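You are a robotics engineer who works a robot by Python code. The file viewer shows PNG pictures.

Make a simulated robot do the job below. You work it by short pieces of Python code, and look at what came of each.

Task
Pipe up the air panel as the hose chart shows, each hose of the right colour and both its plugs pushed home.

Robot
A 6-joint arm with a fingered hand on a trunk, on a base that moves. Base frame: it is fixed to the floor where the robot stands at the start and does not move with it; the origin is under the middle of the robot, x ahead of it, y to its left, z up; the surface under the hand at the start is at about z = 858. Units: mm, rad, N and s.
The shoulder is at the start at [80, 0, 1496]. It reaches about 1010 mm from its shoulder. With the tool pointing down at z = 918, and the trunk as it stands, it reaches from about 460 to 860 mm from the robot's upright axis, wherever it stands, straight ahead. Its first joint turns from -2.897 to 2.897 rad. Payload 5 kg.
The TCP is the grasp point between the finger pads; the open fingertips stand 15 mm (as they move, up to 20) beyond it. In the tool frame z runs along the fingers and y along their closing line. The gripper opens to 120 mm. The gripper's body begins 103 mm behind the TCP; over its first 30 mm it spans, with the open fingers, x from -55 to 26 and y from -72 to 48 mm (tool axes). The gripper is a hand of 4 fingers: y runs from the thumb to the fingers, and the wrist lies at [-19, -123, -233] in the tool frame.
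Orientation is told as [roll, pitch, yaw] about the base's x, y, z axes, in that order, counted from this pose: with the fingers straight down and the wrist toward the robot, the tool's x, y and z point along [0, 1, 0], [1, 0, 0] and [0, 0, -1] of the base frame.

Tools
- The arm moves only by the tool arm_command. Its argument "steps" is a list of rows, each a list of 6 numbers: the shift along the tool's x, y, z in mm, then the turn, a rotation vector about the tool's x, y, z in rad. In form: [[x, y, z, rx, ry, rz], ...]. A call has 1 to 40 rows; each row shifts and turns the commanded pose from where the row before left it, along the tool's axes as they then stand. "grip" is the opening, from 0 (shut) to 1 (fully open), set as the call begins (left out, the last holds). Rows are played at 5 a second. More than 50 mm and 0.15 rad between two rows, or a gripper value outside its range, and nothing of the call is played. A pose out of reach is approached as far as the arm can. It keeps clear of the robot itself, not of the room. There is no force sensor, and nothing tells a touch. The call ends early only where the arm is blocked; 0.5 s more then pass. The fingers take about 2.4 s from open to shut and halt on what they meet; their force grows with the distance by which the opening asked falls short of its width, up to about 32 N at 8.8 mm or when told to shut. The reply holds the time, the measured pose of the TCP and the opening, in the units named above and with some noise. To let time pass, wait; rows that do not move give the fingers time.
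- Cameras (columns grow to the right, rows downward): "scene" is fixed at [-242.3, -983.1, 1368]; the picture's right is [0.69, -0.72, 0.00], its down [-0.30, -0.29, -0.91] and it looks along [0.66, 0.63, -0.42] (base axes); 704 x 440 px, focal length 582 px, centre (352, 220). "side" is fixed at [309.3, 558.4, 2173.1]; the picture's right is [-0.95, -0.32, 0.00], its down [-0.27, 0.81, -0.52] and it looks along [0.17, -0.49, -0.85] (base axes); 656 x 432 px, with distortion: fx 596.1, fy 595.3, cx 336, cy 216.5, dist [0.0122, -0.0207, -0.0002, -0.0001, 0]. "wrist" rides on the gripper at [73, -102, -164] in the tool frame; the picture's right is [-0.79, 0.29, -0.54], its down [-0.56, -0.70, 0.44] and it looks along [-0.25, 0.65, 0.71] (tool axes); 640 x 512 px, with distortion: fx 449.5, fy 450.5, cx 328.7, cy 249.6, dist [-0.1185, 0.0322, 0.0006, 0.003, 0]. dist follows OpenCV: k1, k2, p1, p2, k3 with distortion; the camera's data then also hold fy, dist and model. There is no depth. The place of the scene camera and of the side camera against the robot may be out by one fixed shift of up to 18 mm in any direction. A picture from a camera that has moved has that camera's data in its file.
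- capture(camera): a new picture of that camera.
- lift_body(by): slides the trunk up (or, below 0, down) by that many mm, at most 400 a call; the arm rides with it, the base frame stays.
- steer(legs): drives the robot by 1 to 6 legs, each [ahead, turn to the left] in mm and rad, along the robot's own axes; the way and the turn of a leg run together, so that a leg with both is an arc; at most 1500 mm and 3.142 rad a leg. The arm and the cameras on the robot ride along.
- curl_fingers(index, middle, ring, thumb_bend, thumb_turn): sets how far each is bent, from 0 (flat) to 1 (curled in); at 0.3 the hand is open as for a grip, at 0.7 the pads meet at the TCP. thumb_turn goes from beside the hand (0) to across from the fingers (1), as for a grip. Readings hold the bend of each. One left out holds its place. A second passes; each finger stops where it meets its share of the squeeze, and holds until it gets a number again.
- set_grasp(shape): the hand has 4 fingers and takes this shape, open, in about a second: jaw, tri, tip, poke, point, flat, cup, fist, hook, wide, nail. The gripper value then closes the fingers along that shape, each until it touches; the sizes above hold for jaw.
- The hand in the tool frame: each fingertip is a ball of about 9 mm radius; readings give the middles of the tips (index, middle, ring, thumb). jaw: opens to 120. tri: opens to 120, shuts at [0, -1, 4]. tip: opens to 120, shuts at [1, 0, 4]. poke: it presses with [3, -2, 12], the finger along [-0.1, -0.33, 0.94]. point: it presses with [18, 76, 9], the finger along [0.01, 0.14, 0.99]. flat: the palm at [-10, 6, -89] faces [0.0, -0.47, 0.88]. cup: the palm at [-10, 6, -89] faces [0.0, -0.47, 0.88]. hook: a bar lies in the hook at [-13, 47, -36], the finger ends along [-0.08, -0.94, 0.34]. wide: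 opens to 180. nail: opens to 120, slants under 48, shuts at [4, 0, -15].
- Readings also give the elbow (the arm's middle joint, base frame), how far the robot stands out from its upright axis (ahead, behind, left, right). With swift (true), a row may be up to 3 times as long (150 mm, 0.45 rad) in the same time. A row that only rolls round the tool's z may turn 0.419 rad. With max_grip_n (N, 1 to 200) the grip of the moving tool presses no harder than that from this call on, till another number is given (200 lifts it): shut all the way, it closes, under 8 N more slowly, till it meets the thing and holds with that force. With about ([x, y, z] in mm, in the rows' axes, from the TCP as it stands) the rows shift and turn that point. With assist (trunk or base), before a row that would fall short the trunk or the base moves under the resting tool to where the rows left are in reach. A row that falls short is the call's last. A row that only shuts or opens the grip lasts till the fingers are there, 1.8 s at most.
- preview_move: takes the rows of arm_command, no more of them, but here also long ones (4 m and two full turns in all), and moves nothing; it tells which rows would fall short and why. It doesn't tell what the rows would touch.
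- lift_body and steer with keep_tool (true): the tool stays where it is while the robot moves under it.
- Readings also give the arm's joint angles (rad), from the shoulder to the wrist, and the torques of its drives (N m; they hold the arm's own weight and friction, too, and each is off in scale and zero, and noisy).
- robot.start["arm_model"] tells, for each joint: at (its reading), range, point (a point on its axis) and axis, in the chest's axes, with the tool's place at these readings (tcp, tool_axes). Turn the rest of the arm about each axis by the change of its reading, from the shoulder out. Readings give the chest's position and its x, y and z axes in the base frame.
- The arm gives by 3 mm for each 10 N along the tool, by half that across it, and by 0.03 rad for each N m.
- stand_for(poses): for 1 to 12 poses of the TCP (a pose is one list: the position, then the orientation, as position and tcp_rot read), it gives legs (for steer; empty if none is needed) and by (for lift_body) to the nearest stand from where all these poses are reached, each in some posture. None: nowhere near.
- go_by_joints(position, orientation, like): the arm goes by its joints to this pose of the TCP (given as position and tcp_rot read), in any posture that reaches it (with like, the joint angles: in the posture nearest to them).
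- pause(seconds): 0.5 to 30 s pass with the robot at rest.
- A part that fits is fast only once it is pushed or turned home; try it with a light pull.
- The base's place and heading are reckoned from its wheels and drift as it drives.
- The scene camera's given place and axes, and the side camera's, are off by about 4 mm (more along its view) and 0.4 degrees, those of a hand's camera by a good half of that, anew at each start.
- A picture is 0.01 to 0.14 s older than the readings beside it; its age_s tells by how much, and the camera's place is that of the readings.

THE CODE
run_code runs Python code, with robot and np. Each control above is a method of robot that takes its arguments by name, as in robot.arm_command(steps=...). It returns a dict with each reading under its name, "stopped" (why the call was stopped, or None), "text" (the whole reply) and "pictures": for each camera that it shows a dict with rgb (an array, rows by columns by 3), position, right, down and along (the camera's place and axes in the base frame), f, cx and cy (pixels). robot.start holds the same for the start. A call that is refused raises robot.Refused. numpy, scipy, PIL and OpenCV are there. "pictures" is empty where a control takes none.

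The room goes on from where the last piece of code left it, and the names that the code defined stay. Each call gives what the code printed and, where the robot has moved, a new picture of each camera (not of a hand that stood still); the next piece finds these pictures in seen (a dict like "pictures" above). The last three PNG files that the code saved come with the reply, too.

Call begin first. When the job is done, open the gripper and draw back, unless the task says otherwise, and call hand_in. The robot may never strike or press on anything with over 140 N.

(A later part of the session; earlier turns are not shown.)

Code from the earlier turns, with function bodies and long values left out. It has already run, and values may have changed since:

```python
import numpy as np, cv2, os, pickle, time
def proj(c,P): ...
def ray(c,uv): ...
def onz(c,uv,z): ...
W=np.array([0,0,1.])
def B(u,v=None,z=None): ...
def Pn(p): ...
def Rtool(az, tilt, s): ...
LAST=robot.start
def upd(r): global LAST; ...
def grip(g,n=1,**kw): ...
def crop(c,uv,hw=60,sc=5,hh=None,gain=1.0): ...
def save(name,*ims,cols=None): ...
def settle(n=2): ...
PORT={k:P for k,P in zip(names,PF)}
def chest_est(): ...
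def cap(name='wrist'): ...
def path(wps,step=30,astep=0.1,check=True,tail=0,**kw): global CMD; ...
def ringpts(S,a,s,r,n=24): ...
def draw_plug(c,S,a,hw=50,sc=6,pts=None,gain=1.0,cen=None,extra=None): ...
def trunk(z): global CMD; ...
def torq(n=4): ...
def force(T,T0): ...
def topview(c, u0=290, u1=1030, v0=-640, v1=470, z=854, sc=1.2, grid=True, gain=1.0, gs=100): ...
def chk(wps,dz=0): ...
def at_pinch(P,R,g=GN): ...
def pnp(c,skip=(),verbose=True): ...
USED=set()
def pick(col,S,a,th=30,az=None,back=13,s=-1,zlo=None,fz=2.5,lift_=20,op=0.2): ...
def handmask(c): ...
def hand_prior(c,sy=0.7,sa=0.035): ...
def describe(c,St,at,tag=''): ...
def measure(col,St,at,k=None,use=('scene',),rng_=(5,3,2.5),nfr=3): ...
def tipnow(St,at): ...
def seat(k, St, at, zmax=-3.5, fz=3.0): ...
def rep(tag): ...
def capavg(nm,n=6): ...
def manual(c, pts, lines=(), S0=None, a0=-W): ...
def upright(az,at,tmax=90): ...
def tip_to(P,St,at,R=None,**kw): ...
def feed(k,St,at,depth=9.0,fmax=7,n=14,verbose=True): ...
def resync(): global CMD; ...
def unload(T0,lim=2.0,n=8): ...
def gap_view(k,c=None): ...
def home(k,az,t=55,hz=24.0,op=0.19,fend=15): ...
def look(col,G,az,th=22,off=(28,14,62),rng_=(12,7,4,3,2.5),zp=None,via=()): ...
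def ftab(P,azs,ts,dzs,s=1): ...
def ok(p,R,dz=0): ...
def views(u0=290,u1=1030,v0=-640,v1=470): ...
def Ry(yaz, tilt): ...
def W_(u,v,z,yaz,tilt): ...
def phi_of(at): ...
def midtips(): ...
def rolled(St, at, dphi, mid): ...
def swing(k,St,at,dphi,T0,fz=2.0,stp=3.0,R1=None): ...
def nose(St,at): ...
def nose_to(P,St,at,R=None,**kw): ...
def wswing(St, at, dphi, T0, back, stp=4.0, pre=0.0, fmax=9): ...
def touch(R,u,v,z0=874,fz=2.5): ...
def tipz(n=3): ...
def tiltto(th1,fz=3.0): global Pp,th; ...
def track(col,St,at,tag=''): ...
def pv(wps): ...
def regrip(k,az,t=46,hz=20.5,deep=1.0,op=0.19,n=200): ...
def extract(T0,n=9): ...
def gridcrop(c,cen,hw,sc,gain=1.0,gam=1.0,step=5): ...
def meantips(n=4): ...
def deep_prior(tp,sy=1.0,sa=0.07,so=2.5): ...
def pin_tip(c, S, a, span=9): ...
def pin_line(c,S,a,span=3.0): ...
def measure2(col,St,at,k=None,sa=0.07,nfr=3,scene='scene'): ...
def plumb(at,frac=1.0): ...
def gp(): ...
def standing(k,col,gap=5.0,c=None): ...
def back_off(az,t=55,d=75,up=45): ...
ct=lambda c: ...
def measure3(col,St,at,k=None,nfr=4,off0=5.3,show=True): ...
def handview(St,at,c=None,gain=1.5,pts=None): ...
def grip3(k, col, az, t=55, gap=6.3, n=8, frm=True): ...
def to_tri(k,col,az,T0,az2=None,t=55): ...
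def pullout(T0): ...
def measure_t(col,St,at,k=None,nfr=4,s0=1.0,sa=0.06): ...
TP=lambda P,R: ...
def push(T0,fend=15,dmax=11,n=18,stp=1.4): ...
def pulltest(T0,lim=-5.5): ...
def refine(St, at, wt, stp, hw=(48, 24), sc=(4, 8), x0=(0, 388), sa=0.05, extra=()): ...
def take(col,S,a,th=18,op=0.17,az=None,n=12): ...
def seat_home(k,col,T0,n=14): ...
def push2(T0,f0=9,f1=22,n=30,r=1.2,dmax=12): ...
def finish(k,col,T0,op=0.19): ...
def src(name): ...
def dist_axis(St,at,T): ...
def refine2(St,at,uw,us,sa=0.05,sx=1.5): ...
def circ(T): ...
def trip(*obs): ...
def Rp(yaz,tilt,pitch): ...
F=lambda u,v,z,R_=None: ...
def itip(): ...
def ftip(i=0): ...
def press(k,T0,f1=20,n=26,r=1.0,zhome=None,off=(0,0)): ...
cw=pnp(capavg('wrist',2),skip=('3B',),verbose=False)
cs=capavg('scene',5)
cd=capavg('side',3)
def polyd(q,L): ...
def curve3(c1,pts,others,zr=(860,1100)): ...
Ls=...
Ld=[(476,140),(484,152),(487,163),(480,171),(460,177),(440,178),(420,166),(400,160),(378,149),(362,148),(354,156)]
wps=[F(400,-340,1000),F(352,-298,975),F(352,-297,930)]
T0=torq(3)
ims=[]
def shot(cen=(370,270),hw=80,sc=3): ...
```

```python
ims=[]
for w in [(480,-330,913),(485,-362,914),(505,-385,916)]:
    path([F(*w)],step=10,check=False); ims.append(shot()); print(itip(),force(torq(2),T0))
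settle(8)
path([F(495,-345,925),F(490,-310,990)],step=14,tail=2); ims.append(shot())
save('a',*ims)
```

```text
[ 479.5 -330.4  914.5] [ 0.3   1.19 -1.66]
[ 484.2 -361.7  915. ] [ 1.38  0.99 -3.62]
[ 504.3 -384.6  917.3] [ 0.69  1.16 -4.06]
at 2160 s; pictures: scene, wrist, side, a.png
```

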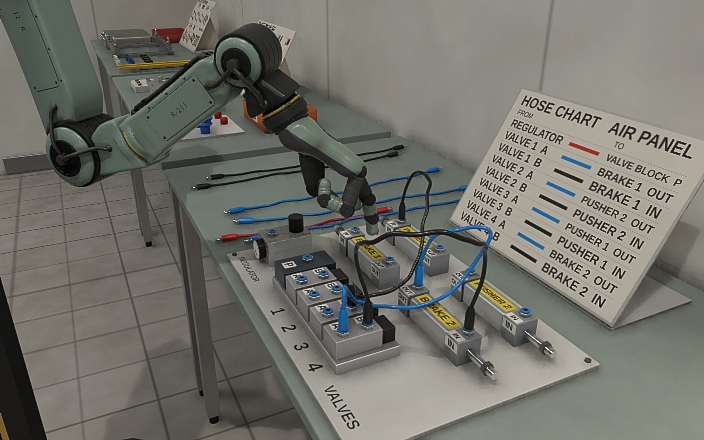

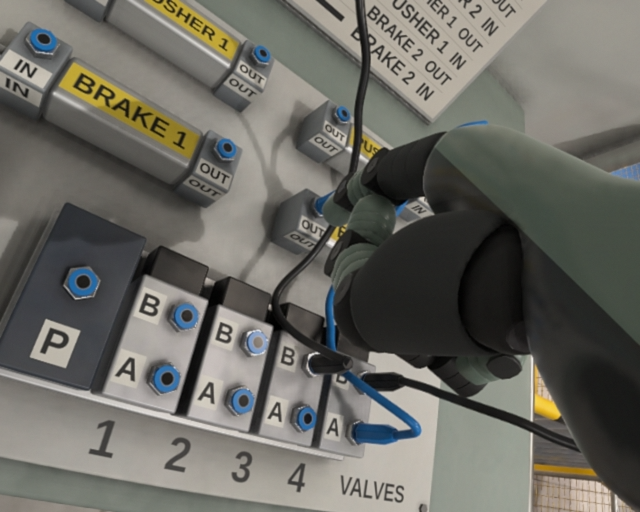

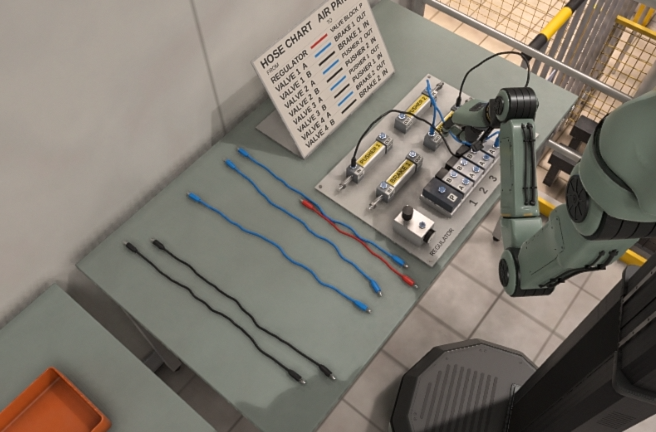

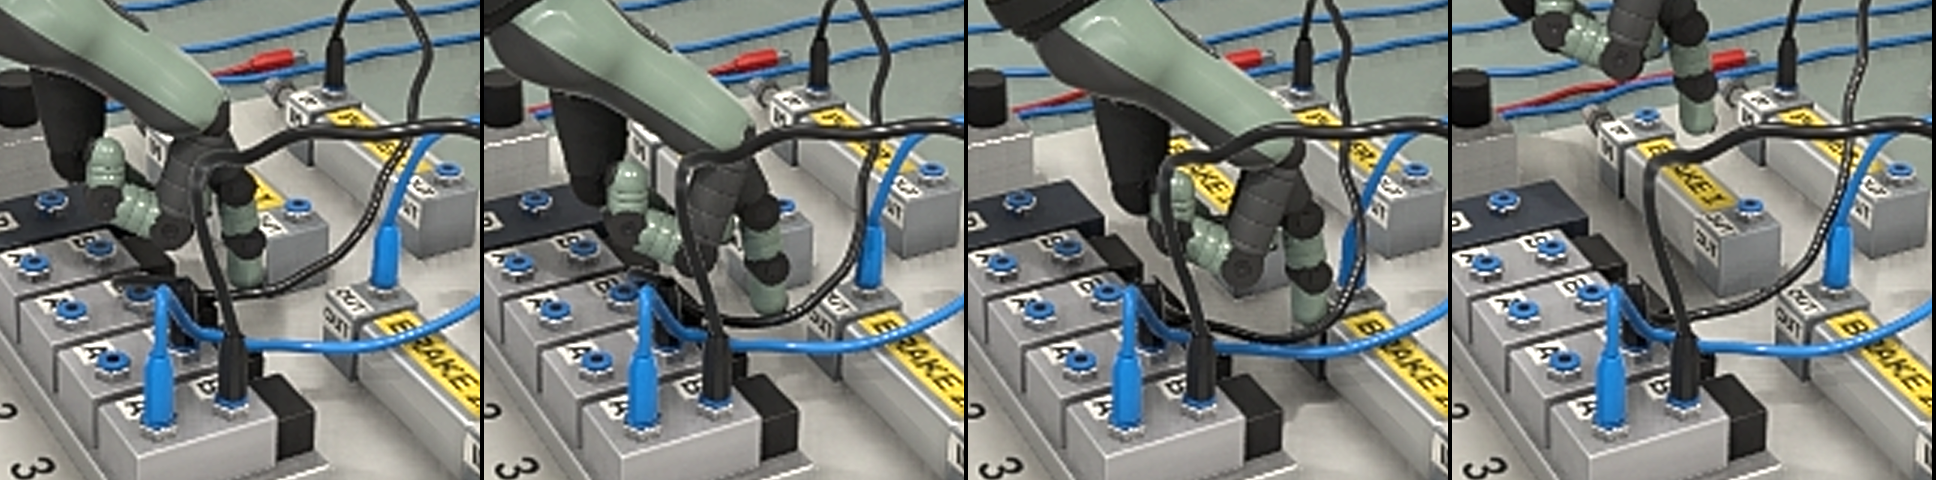

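```python
cs=capavg('scene',8); cw=pnp(capavg('wrist',3),verbose=False)
def seat(c,k_,hw,sc,gain=1.5):
    cen=proj(c,PORT[k_]+[0,0,3])[0]; im=np.ascontiguousarray(crop(c,cen,hw,sc,gain=gain))
    for h,colr in ((0,(255,255,0)),(3,(255,0,255))):
        uv=proj(c,ringpts(PORT[k_]+[0,0,h],-W,0,6.5))
        for q in uv: cv2.circle(im,tuple(int(x) for x in np.round((q-cen+hw)*sc)),1,colr,-1)
    cv2.putText(im,k_,(4,14),0,0.5,(255,255,0),1,cv2.LINE_AA); return im
save('a',*[seat(cs,k_,11,14) for k_ in ['4A','4B','3B','B2OUT','B2IN','P1IN']],*[seat(cw,k_,22,7) for k_ in ['4A','4B','3B','B2OUT']],cols=6)
```

```text
at 2160 s; pictures: a.png
```

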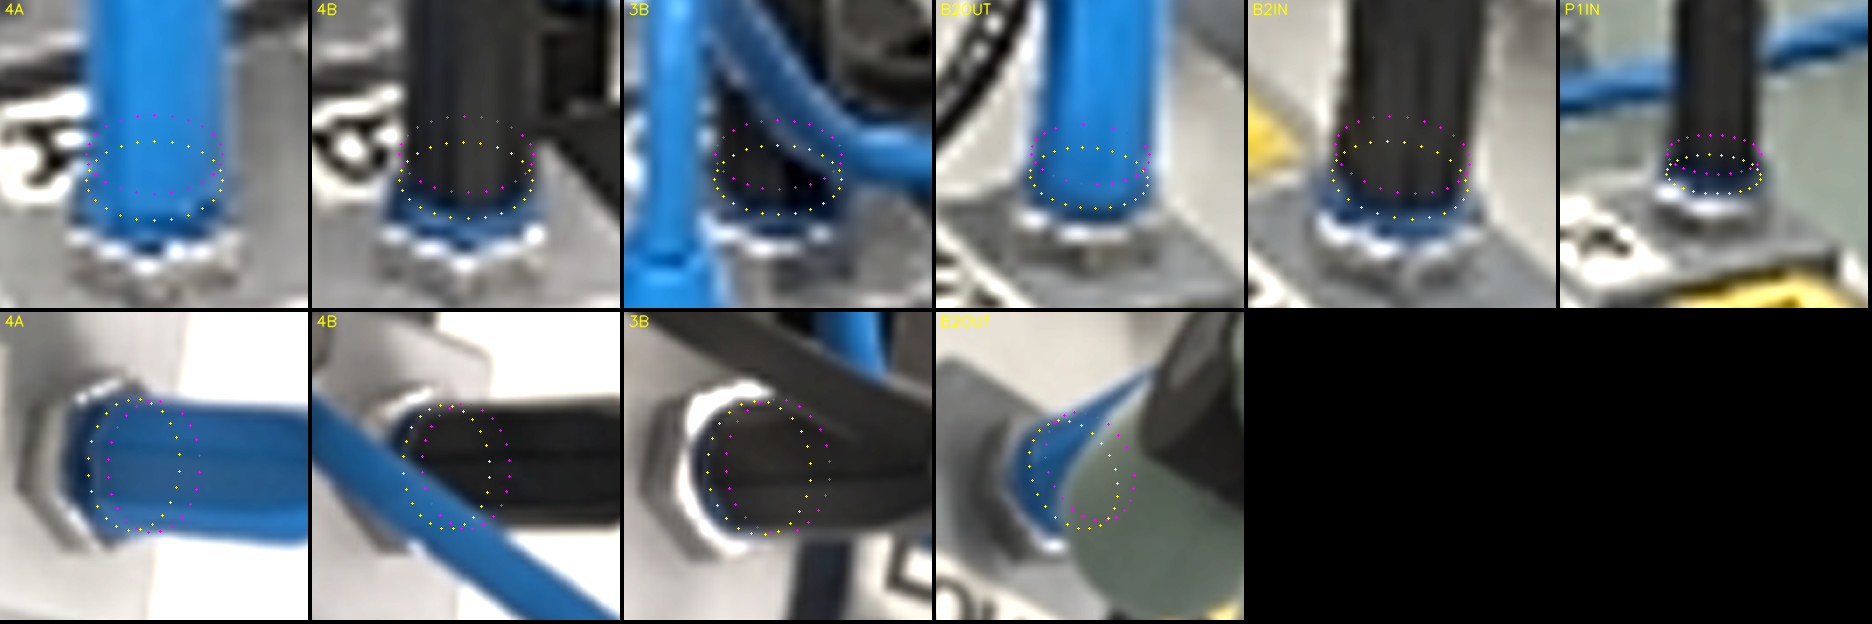

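```python
path([F(480,-280,1080)],step=30)
upd(robot.set_grasp(shape='nail')); grip(0.18,max_grip_n=200)
wps=[W_(470,-100,1130,10,10),W_(470,150,1100,60,0)]
print(chk(wps)); path(wps,step=35,tail=1)
cd=capavg('side',5); cs=capavg('scene',5)
save('a',topview(cd,u0=300,u1=1030,v0=-600,v1=450,sc=1.4,gain=1.3))
save('b',gridcrop(cd,(420,120),90,5,gain=1.2,step=10),gridcrop(cs,(410,255),100,4.5,gain=1.3,step=10))
```

```text
sim err 0.0 margin 0.04 jump 0.06 [ 0.33  0.15  2.25  0.59 -1.96 -0.68]
True
at 2169 s; pictures: scene, wrist, side, a.png, b.png
```

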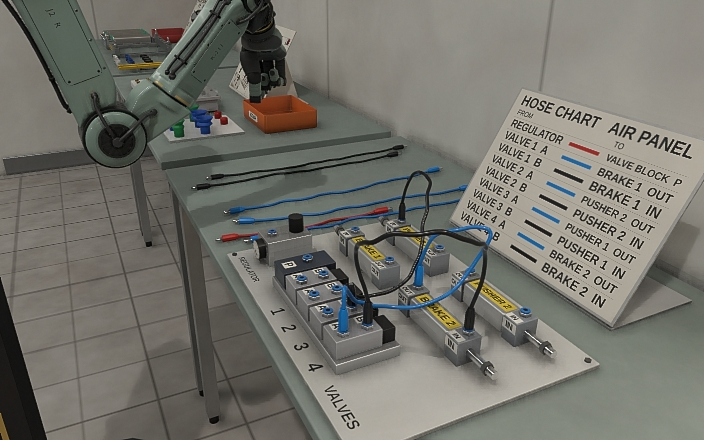

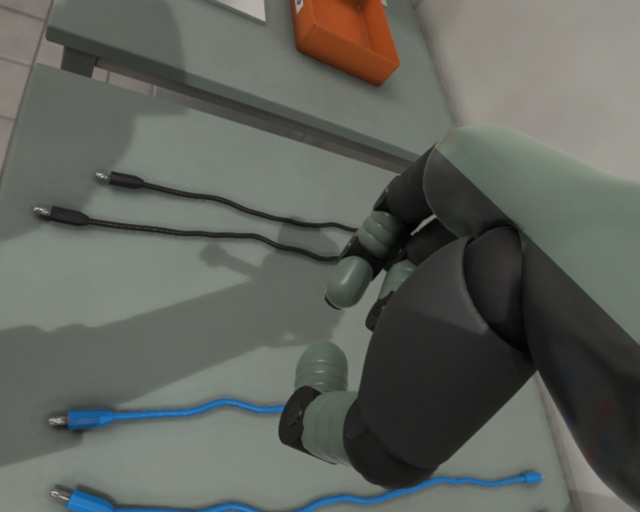

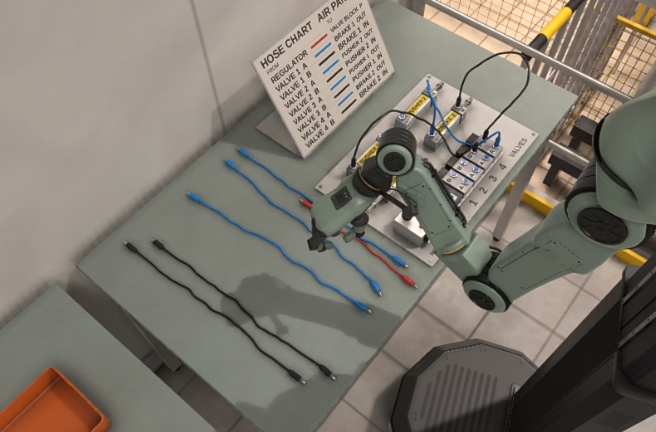

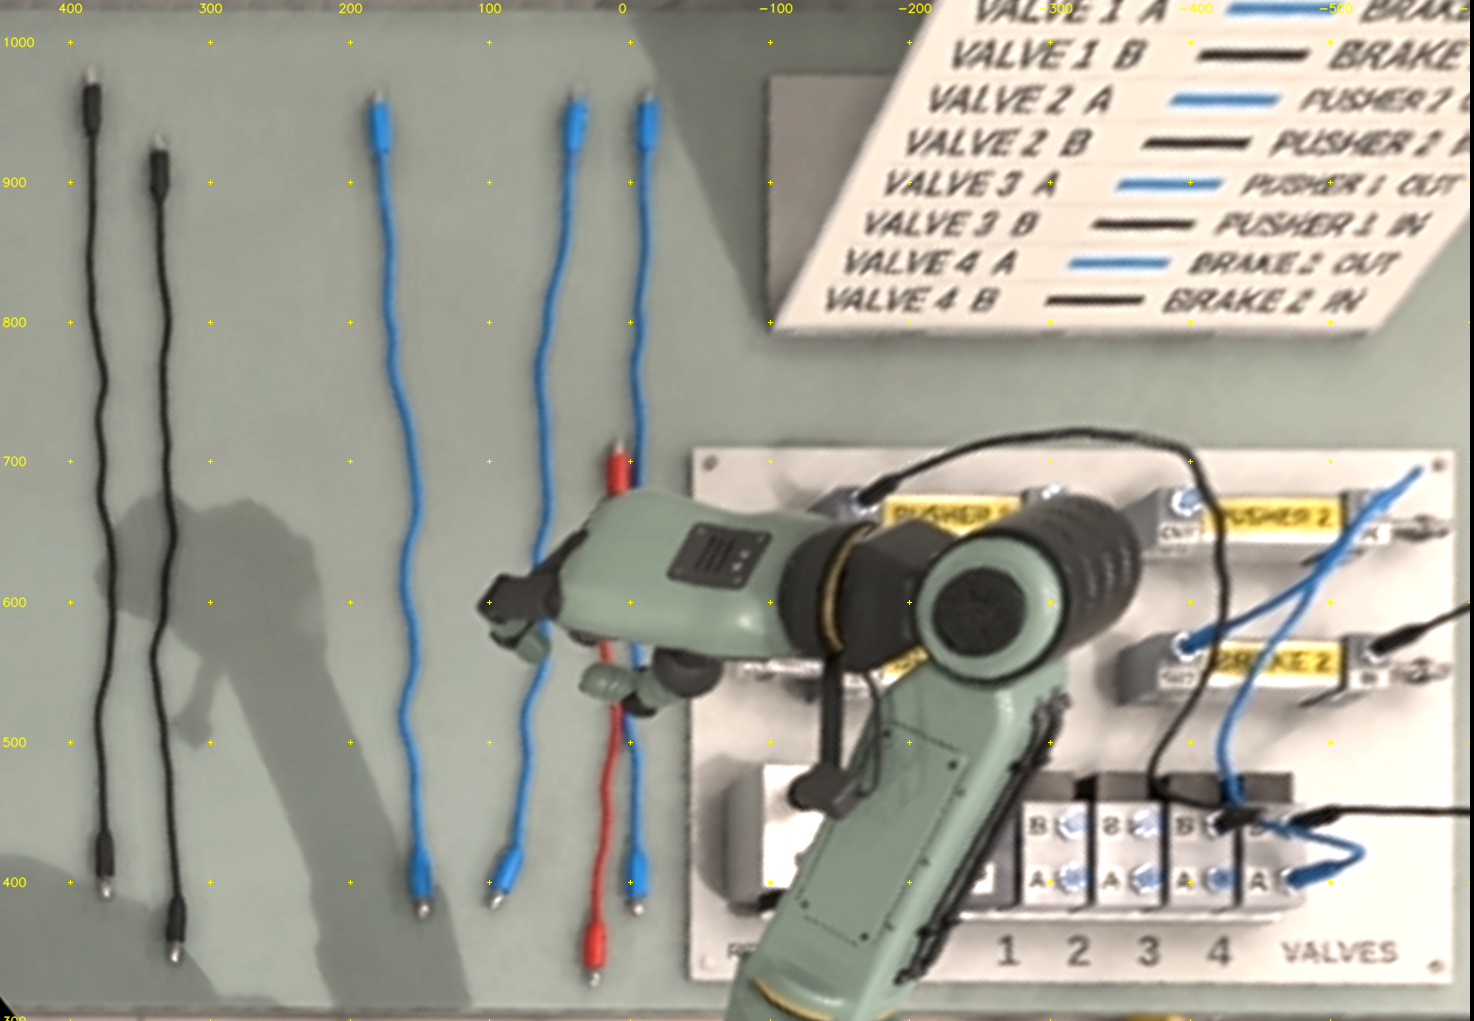

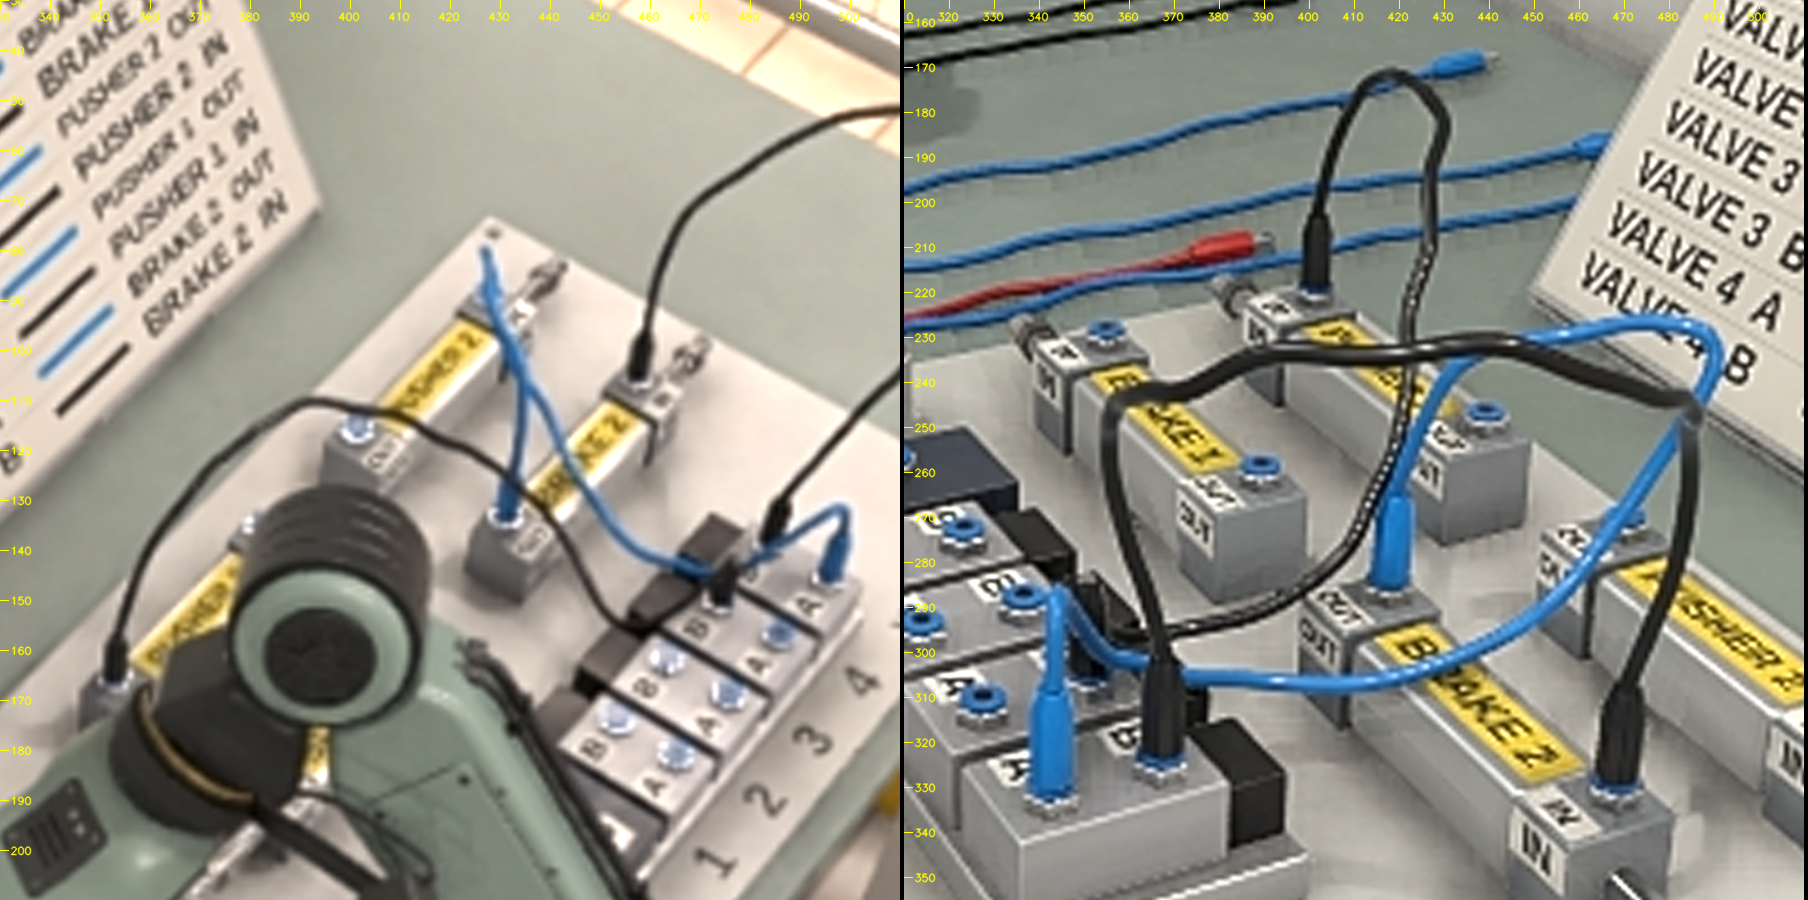

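```python
Ld=[(353,160),(356,143),(368,126),(380,116),(391,110),(410,113),(425,121),(440,133),(450,148),(457,155),(473,145)]
print(curve3(cs,[(402,200),(406,185),(412,174),(418,171.5),(425,174),(430,183),(427,195),(426,210),(423,228),(421,250),(413,270),(403,284),(385,292),(362,296)],[(cd,Ld)]))
Lb=[(432,127),(434,110),(427,88),(427,80),(430,93),(438,110),(448,128),(458,140),(470,144),(484,141),(498,132)]
print(curve3(cs,[(422,260),(428,243),(440,232),(460,229),(480,226),(490,234),(485,248),(470,268),(455,290),(430,304),(400,307),(375,305)],[(cd,Lb)]))
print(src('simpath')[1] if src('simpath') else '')
```

```text
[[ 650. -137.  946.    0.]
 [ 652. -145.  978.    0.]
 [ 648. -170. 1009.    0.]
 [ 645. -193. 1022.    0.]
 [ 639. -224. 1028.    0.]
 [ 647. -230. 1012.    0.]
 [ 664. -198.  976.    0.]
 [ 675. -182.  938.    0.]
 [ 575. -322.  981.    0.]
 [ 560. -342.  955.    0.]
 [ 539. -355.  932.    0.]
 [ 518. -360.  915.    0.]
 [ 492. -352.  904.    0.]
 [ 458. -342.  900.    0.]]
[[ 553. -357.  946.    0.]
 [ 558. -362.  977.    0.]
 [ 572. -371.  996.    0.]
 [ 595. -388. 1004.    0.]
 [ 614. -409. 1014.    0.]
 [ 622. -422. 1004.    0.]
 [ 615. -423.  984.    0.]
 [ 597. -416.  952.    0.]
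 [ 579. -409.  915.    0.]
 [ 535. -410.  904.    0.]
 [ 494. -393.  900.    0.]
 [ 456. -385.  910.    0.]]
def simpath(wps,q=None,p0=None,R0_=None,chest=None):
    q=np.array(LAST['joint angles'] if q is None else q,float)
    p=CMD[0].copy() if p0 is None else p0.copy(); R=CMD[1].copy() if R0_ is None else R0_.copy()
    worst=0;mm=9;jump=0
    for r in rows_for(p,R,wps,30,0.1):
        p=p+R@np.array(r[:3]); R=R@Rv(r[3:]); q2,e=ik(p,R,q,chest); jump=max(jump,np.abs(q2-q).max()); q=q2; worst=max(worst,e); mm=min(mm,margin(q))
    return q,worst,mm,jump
at 2169 s; pictures: none, as the robot has not moved
```

```python
print(chest_est())
for tz in (1490,1400,1330):
    dz=tz-chest_est()[2]; print('trunk',tz)
    for (u,v) in [(800,100),(835,100),(860,120),(880,110),(905,150),(940,178)]:
        print((u,v),[ (az_,ok(*at_pinch(B(u,v,860),Rtool(az_,18,-1)),dz)) for az_ in (0,20,40,60,80)])
```

```text
[   0.      0.   1489.23]
trunk 1490
(800, 100) [(0, '--'), (20, '--'), (40, '0.61'), (60, '0.71'), (80, '0.60')]
(835, 100) [(0, '--'), (20, '--'), (40, '--'), (60, '--'), (80, '--')]
(860, 120) [(0, '--'), (20, '--'), (40, '--'), (60, '--'), (80, '--')]
(880, 110) [(0, '--'), (20, '--'), (40, '--'), (60, '--'), (80, '--')]
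(905, 150) [(0, '--'), (20, '--'), (40, '--'), (60, '--'), (80, '--')]
(940, 178) [(0, '--'), (20, '--'), (40, '--'), (60, '--'), (80, '--')]
trunk 1400
(800, 100) [(0, '0.26'), (20, '0.77'), (40, '0.93'), (60, '1.05'), (80, '1.03')]
(835, 100) [(0, '--'), (20, '0.51'), (40, '0.81'), (60, '0.89'), (80, '0.80')]
(860, 120) [(0, '--'), (20, '--'), (40, '0.54'), (60, '0.67'), (80, '0.56')]
(880, 110) [(0, '--'), (20, '--'), (40, '--'), (60, '0.44'), (80, '--')]
(905, 150) [(0, '--'), (20, '--'), (40, '--'), (60, '--'), (80, '--')]
(940, 178) [(0, '--'), (20, '--'), (40, '--'), (60, '--'), (80, '--')]
trunk 1330
(800, 100) [(0, '0.47'), (20, '0.60'), (40, '0.75'), (60, '0.86'), (80, '0.88')]
(835, 100) [(0, '--'), (20, '0.69'), (40, '0.83'), (60, '0.93'), (80, '0.96')]
(860, 120) [(0, '--'), (20, '0.56'), (40, '0.86'), (60, '0.94'), (80, '0.87')]
(880, 110) [(0, '--'), (20, '--'), (40, '0.71'), (60, '0.80'), (80, '0.70')]
(905, 150) [(0, '--'), (20, '--'), (40, '--'), (60, '0.48'), (80, '0.28')]
(940, 178) [(0, '--'), (20, '--'), (40, '--'), (60, '--'), (80, '--')]
at 2169 s; pictures: none, as the robot has not moved
```

```python
trunk(1545)
col='blue'
S,a,im,c=look(col,B(407,149,856.5),180,th=17,via=[at_pinch(B(480,180,1000),Rtool(150,8,-1))])
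save('a',im)
```

```text
sim err 0.0 margin 0.05 jump 0.09 [ 0.35  0.12  1.33  0.65 -1.71 -1.47]
plug [388.61 151.6  856.53] -177.1 71 71 0.19
at 2174 s; pictures: scene, wrist, side, a.png
```

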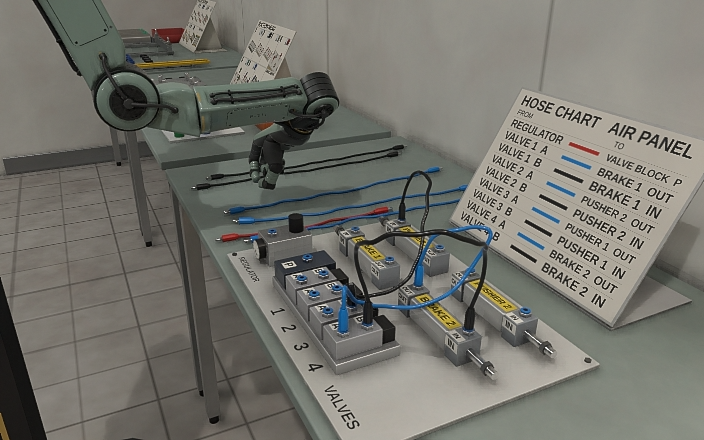

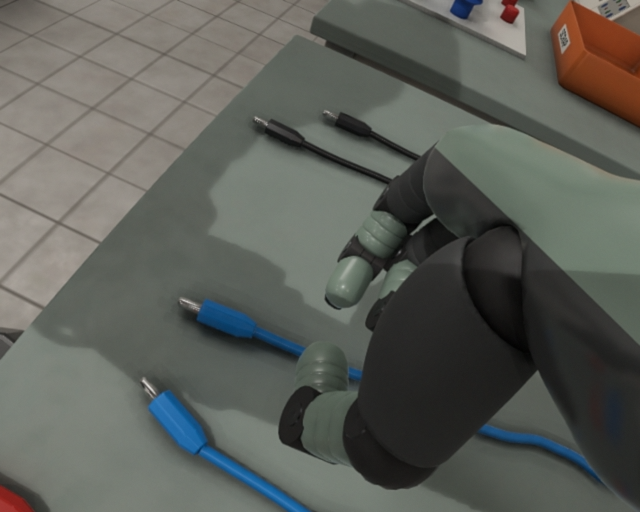

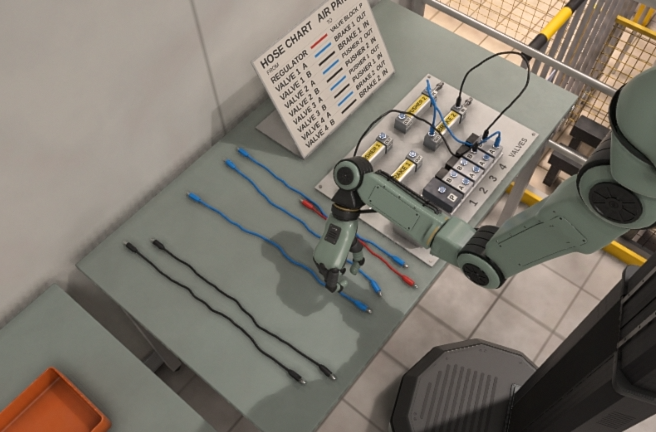

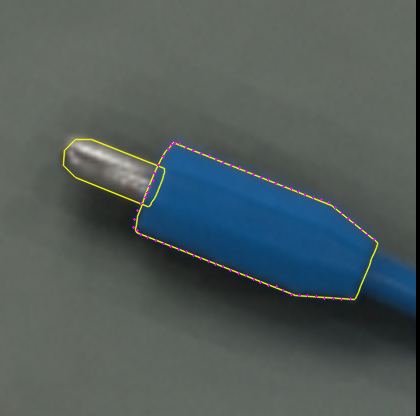

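```python
St,at,ims=take(col,S,a,th=17); save('a',*ims)
wps=[W_(415,165,930,85,-15),W_(440,150,965,50,-10),W_(480,100,985,20,0),W_(510,20,995,12,35),W_(510,-70,1000,10,70),W_(490,-140,1010,8,76)]
print(chk(wps))
```

```text
down: pinch-plug [ 1.3  -0.05  3.56] F [-0.43 -0.26  4.52]
w 9.5 F [ 0.3  -1.02  2.98]
 t2190.5 n51 rms0.33 S [16.98 -2.07 -4.93] phi 12.8 yaw -0.9 grip 15.2 off [-1.56 -0.42  6.82] w 4.6
sim err 0.0 margin 0.23 jump 0.11 [ 0.28 -0.26  1.79 -1.35 -0.85  0.04]
True
at 2191 s; pictures: scene, wrist, side, a.png
```

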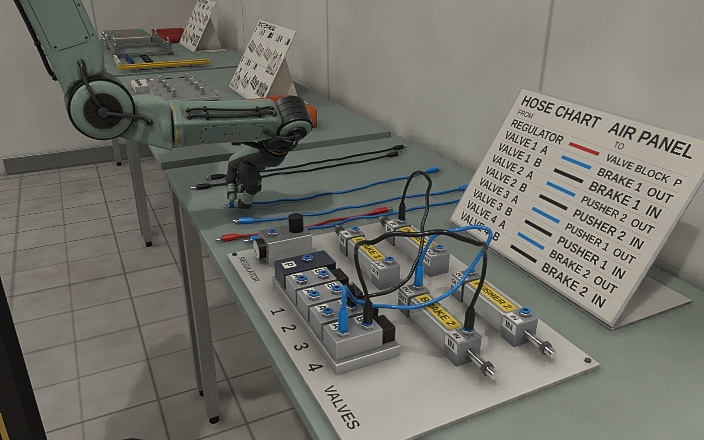

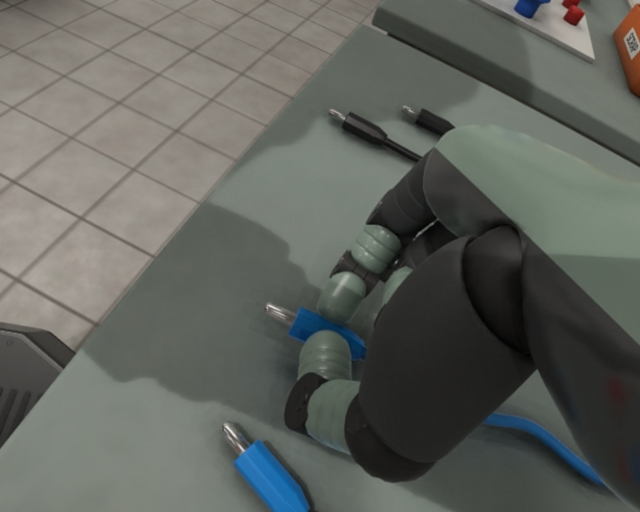

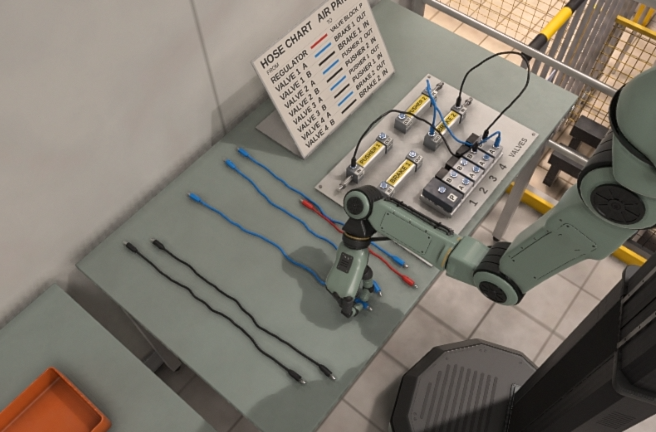

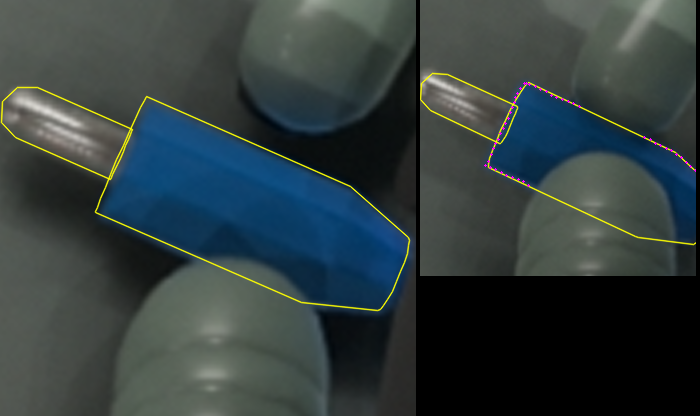

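```python
ims=[]
for w in wps[:5]:
    path([w],step=25,astep=0.1); St,at,im=track(col,St,at); ims.append(im)
    if LAST['gripper_width']<3.0 or abs(np.degrees(np.arctan2(at[2],at[0]))-8)>25: print('grip bad'); break
save('a',*ims)
```

```text
t2191.6 n51 rms0.40 S [16.94 -2.19 -5.23] phi 10.1 yaw -1.4 grip 14.8 off [-1.31 -0.42  7.29] w 3.9
 t2193.6 n51 rms0.43 S [17.03 -2.11 -5.22] phi 10.1 yaw -1.0 grip 14.9 off [-1.31 -0.44  7.3 ] w 4.0
 t2195.2 n47 rms0.53 S [17.39 -2.65 -5.95] phi 10.1 yaw -1.2 grip 13.4 off [-1.23 -0.42  6.86] w 3.9
 t2197.1 n47 rms0.59 S [16.38 -2.74 -6.64] phi 5.5 yaw -2.5 grip 12.3 off [-0.71 -0.51  7.11] w 3.9
 t2199.0 n47 rms0.57 S [16.22 -3.   -7.3 ] phi 4.3 yaw -2.4 grip 12.4 off [-0.56 -0.53  7.04] w 3.9
at 2199 s; pictures: scene, wrist, side, a.png
```

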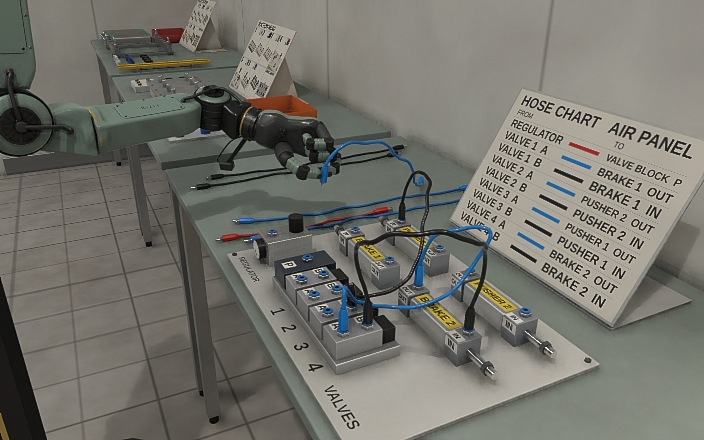

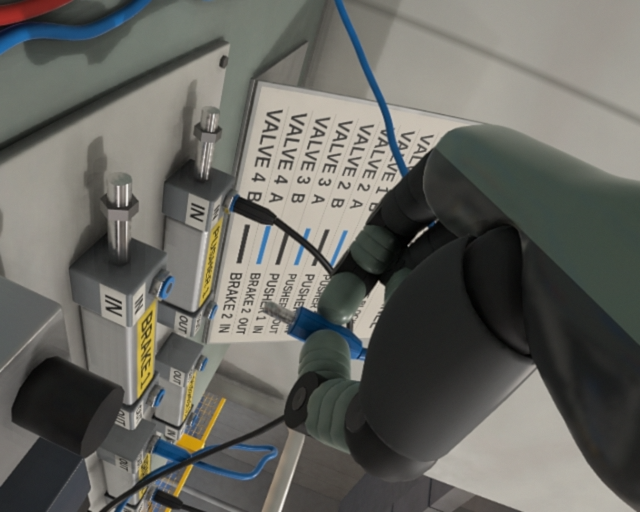

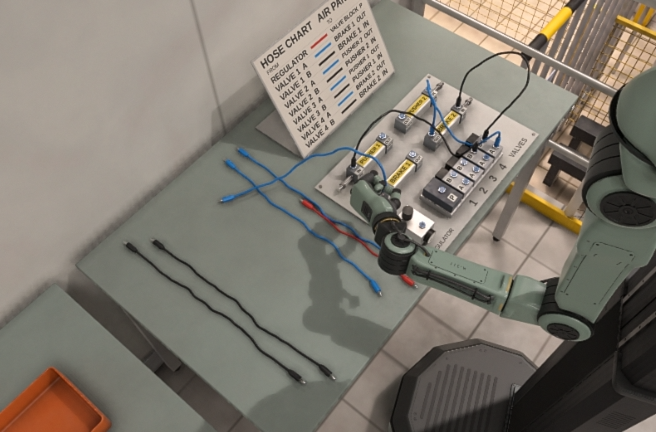

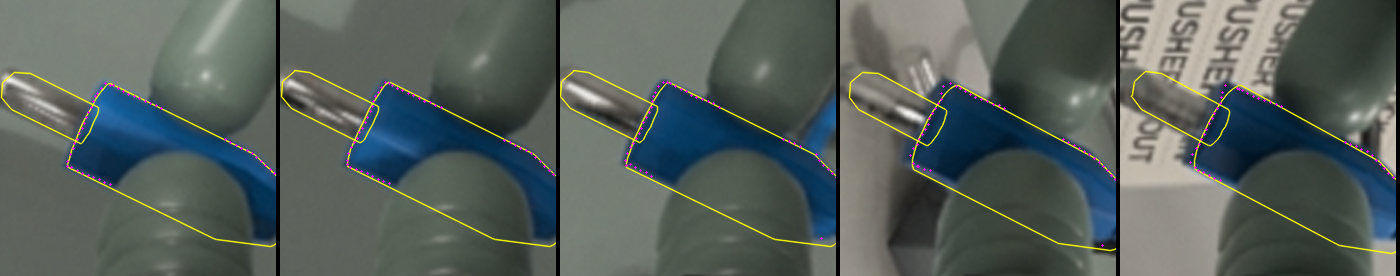

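```python
cd=cap('side'); print(Pn(onz(cd,np.array([221,200.5]),856.5)),Pn(onz(cd,np.array([234,196.]),856.5)))
k='B1IN'; az=-90
R=upright(az,at,84); TP=lambda P,R:(np.array(P)-R@(St+at*14),R)
wps=[TP(B(505,-125,975),Rtool(-85,78,1)),TP(PORT[k]+[0,0,45],R),TP(PORT[k]+[0,0,14],R)]
assert chk(wps); path(wps[:1],step=20,astep=0.08)
cd=cap('side'); im0=crop(cd,(270,185),70,4)
path(wps[1:],step=15,astep=0.08,tail=2)
St,at,S,a,ims=measure3(col,St,at,k=k); save('a',*ims,im0)
```

```text
[873.18 143.07 856.5 ] [856.31 111.27 856.5 ]
sim err 0.0 margin 0.83 jump 0.18 [ 0.19  0.03  1.2  -1.68 -1.09  0.45]
m3 n48 rms0.53 lineq28(-0.2) res[ 0.2 -0.1  0.8  0.6] S [16.74 -2.81 -6.4 ] phi 9.8 yaw -0.5 grip 13.5 off [-1.18 -0.89  6.83] w 3.8
   tip-port [ 2.65 -2.02 12.11] axis [ 0.04 -0.06 -1.  ] moved [ 0.26 -0.47  0.  ]
at 2203 s; pictures: scene, wrist, side, a.png
```

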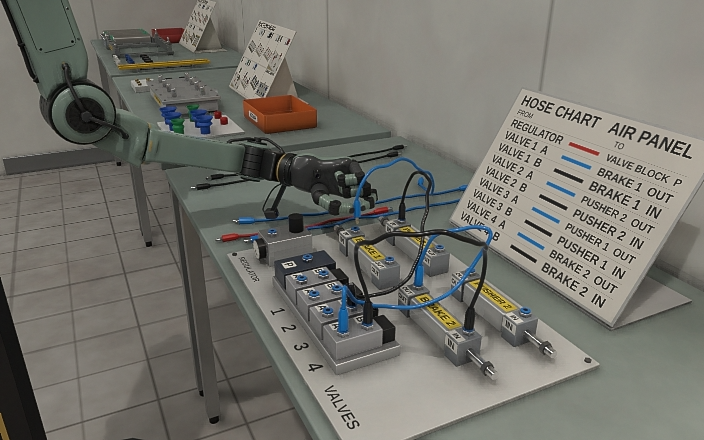

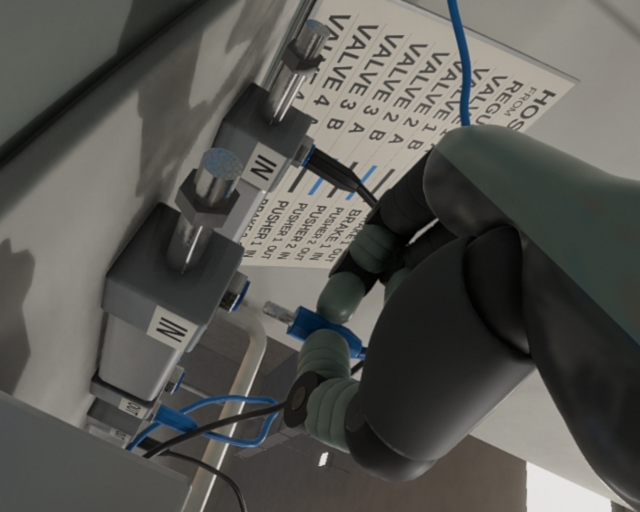

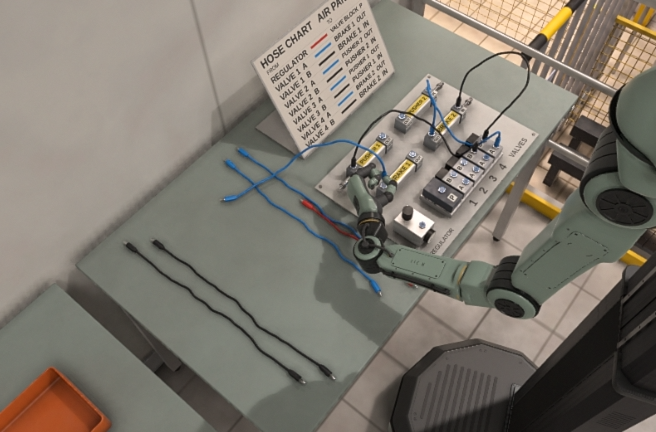

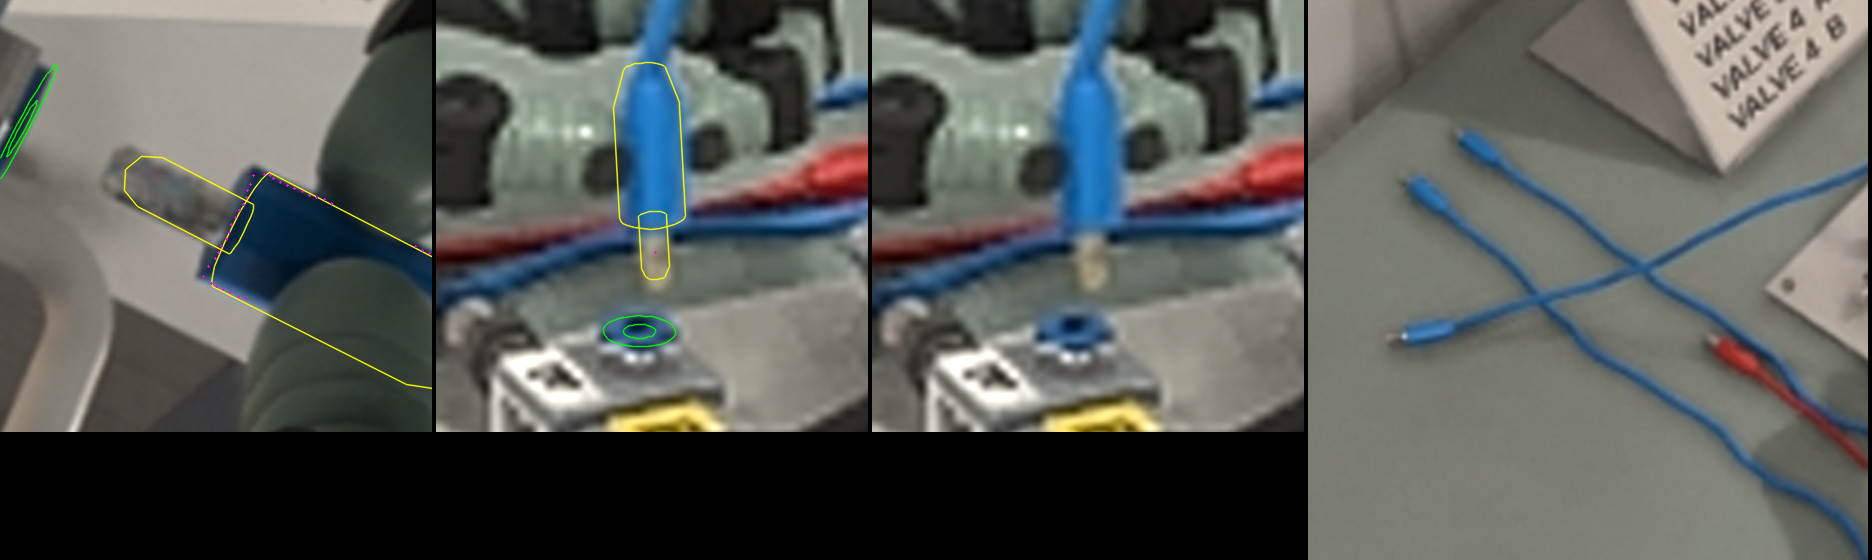

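```python
St=St+at*1.6
tip_to(PORT[k]+[0,0,4.5],St,at,plumb(at,.8),step=5,tail=2,check=False); print(Pn(tipnow(St,at)-PORT[k]))
z,f,T0=feed(k,St,at,depth=7.5,fmax=5.5)
cs=capavg('scene',3); save('a',gap_view(k),draw_plug(cs,PORT[k]+[0,0,6],-W,24,9,gain=1.4))
```

```text
[0.18 0.97 5.46]
feed z:F 4.0:0.4 1.6:0.2 1.1:0.4 -1.4:1.2 -2.1:1.7 -4.0:2.4 -4.4:4.3 -6.9:3.0 -8.0:4.1 last F [-1.83  1.31  4.14] xy [0.65 0.06]
at 2217 s; pictures: scene, wrist, side, a.png
```

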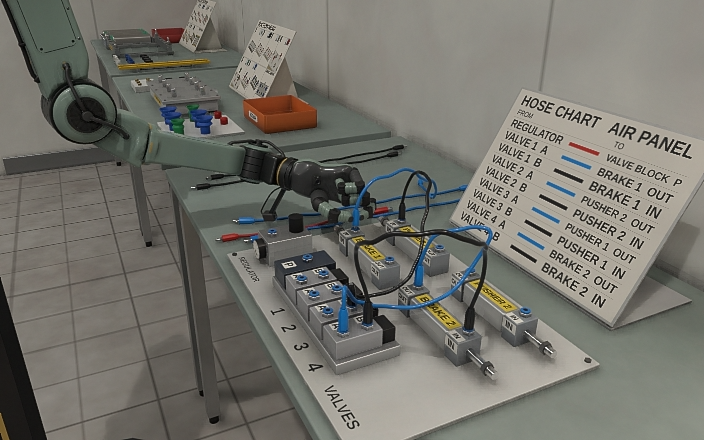

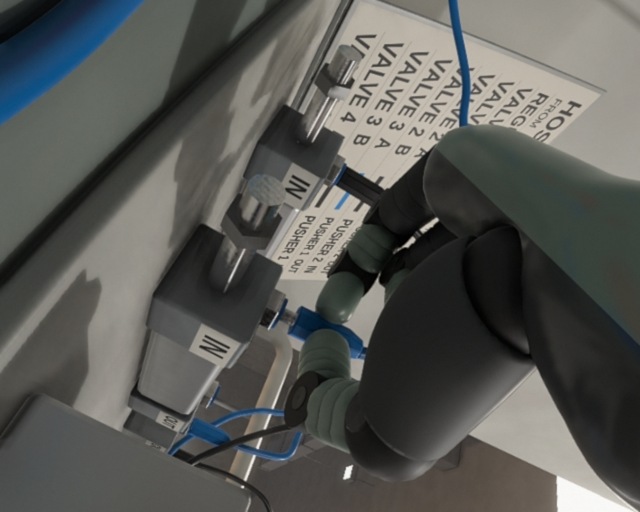

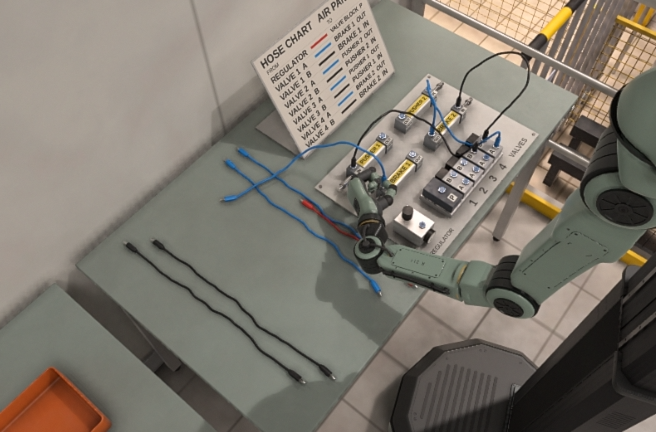

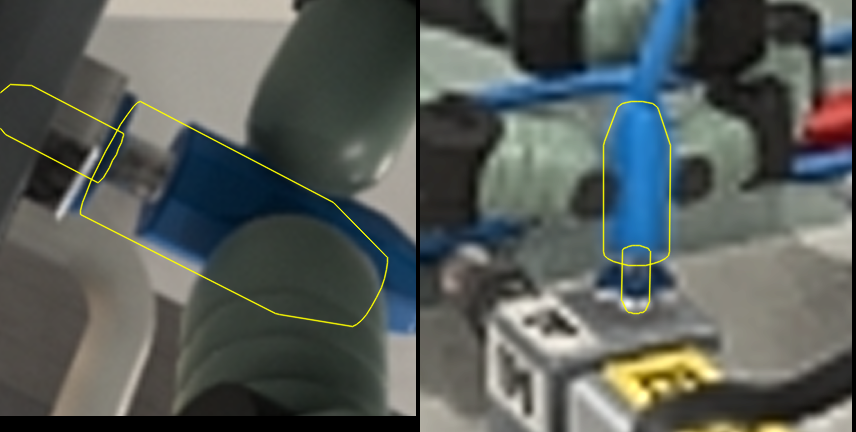

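```python
St,at,T0,ims=to_tri(k,col,az,T0,az2=-88,t=50); save('a',*ims); print(at,np.degrees(np.arctan2(at[2],at[0])))
```

```text
standing B1IN gap 7.0 lean [-0.05  0.04] n 83 rms 0.51
grip3 w 6.6 [[12.3, 10.9, 5.3], [-11.9, 10.0, 5.3], [-33.9, -5.0, -77.1], [0.4, -15.1, 3.0]] St [ 9.68 -0.21 11.79]
[ 0.79 -0.05  0.62] 38.017830763939344
at 2237 s; pictures: scene, wrist, side, a.png
```

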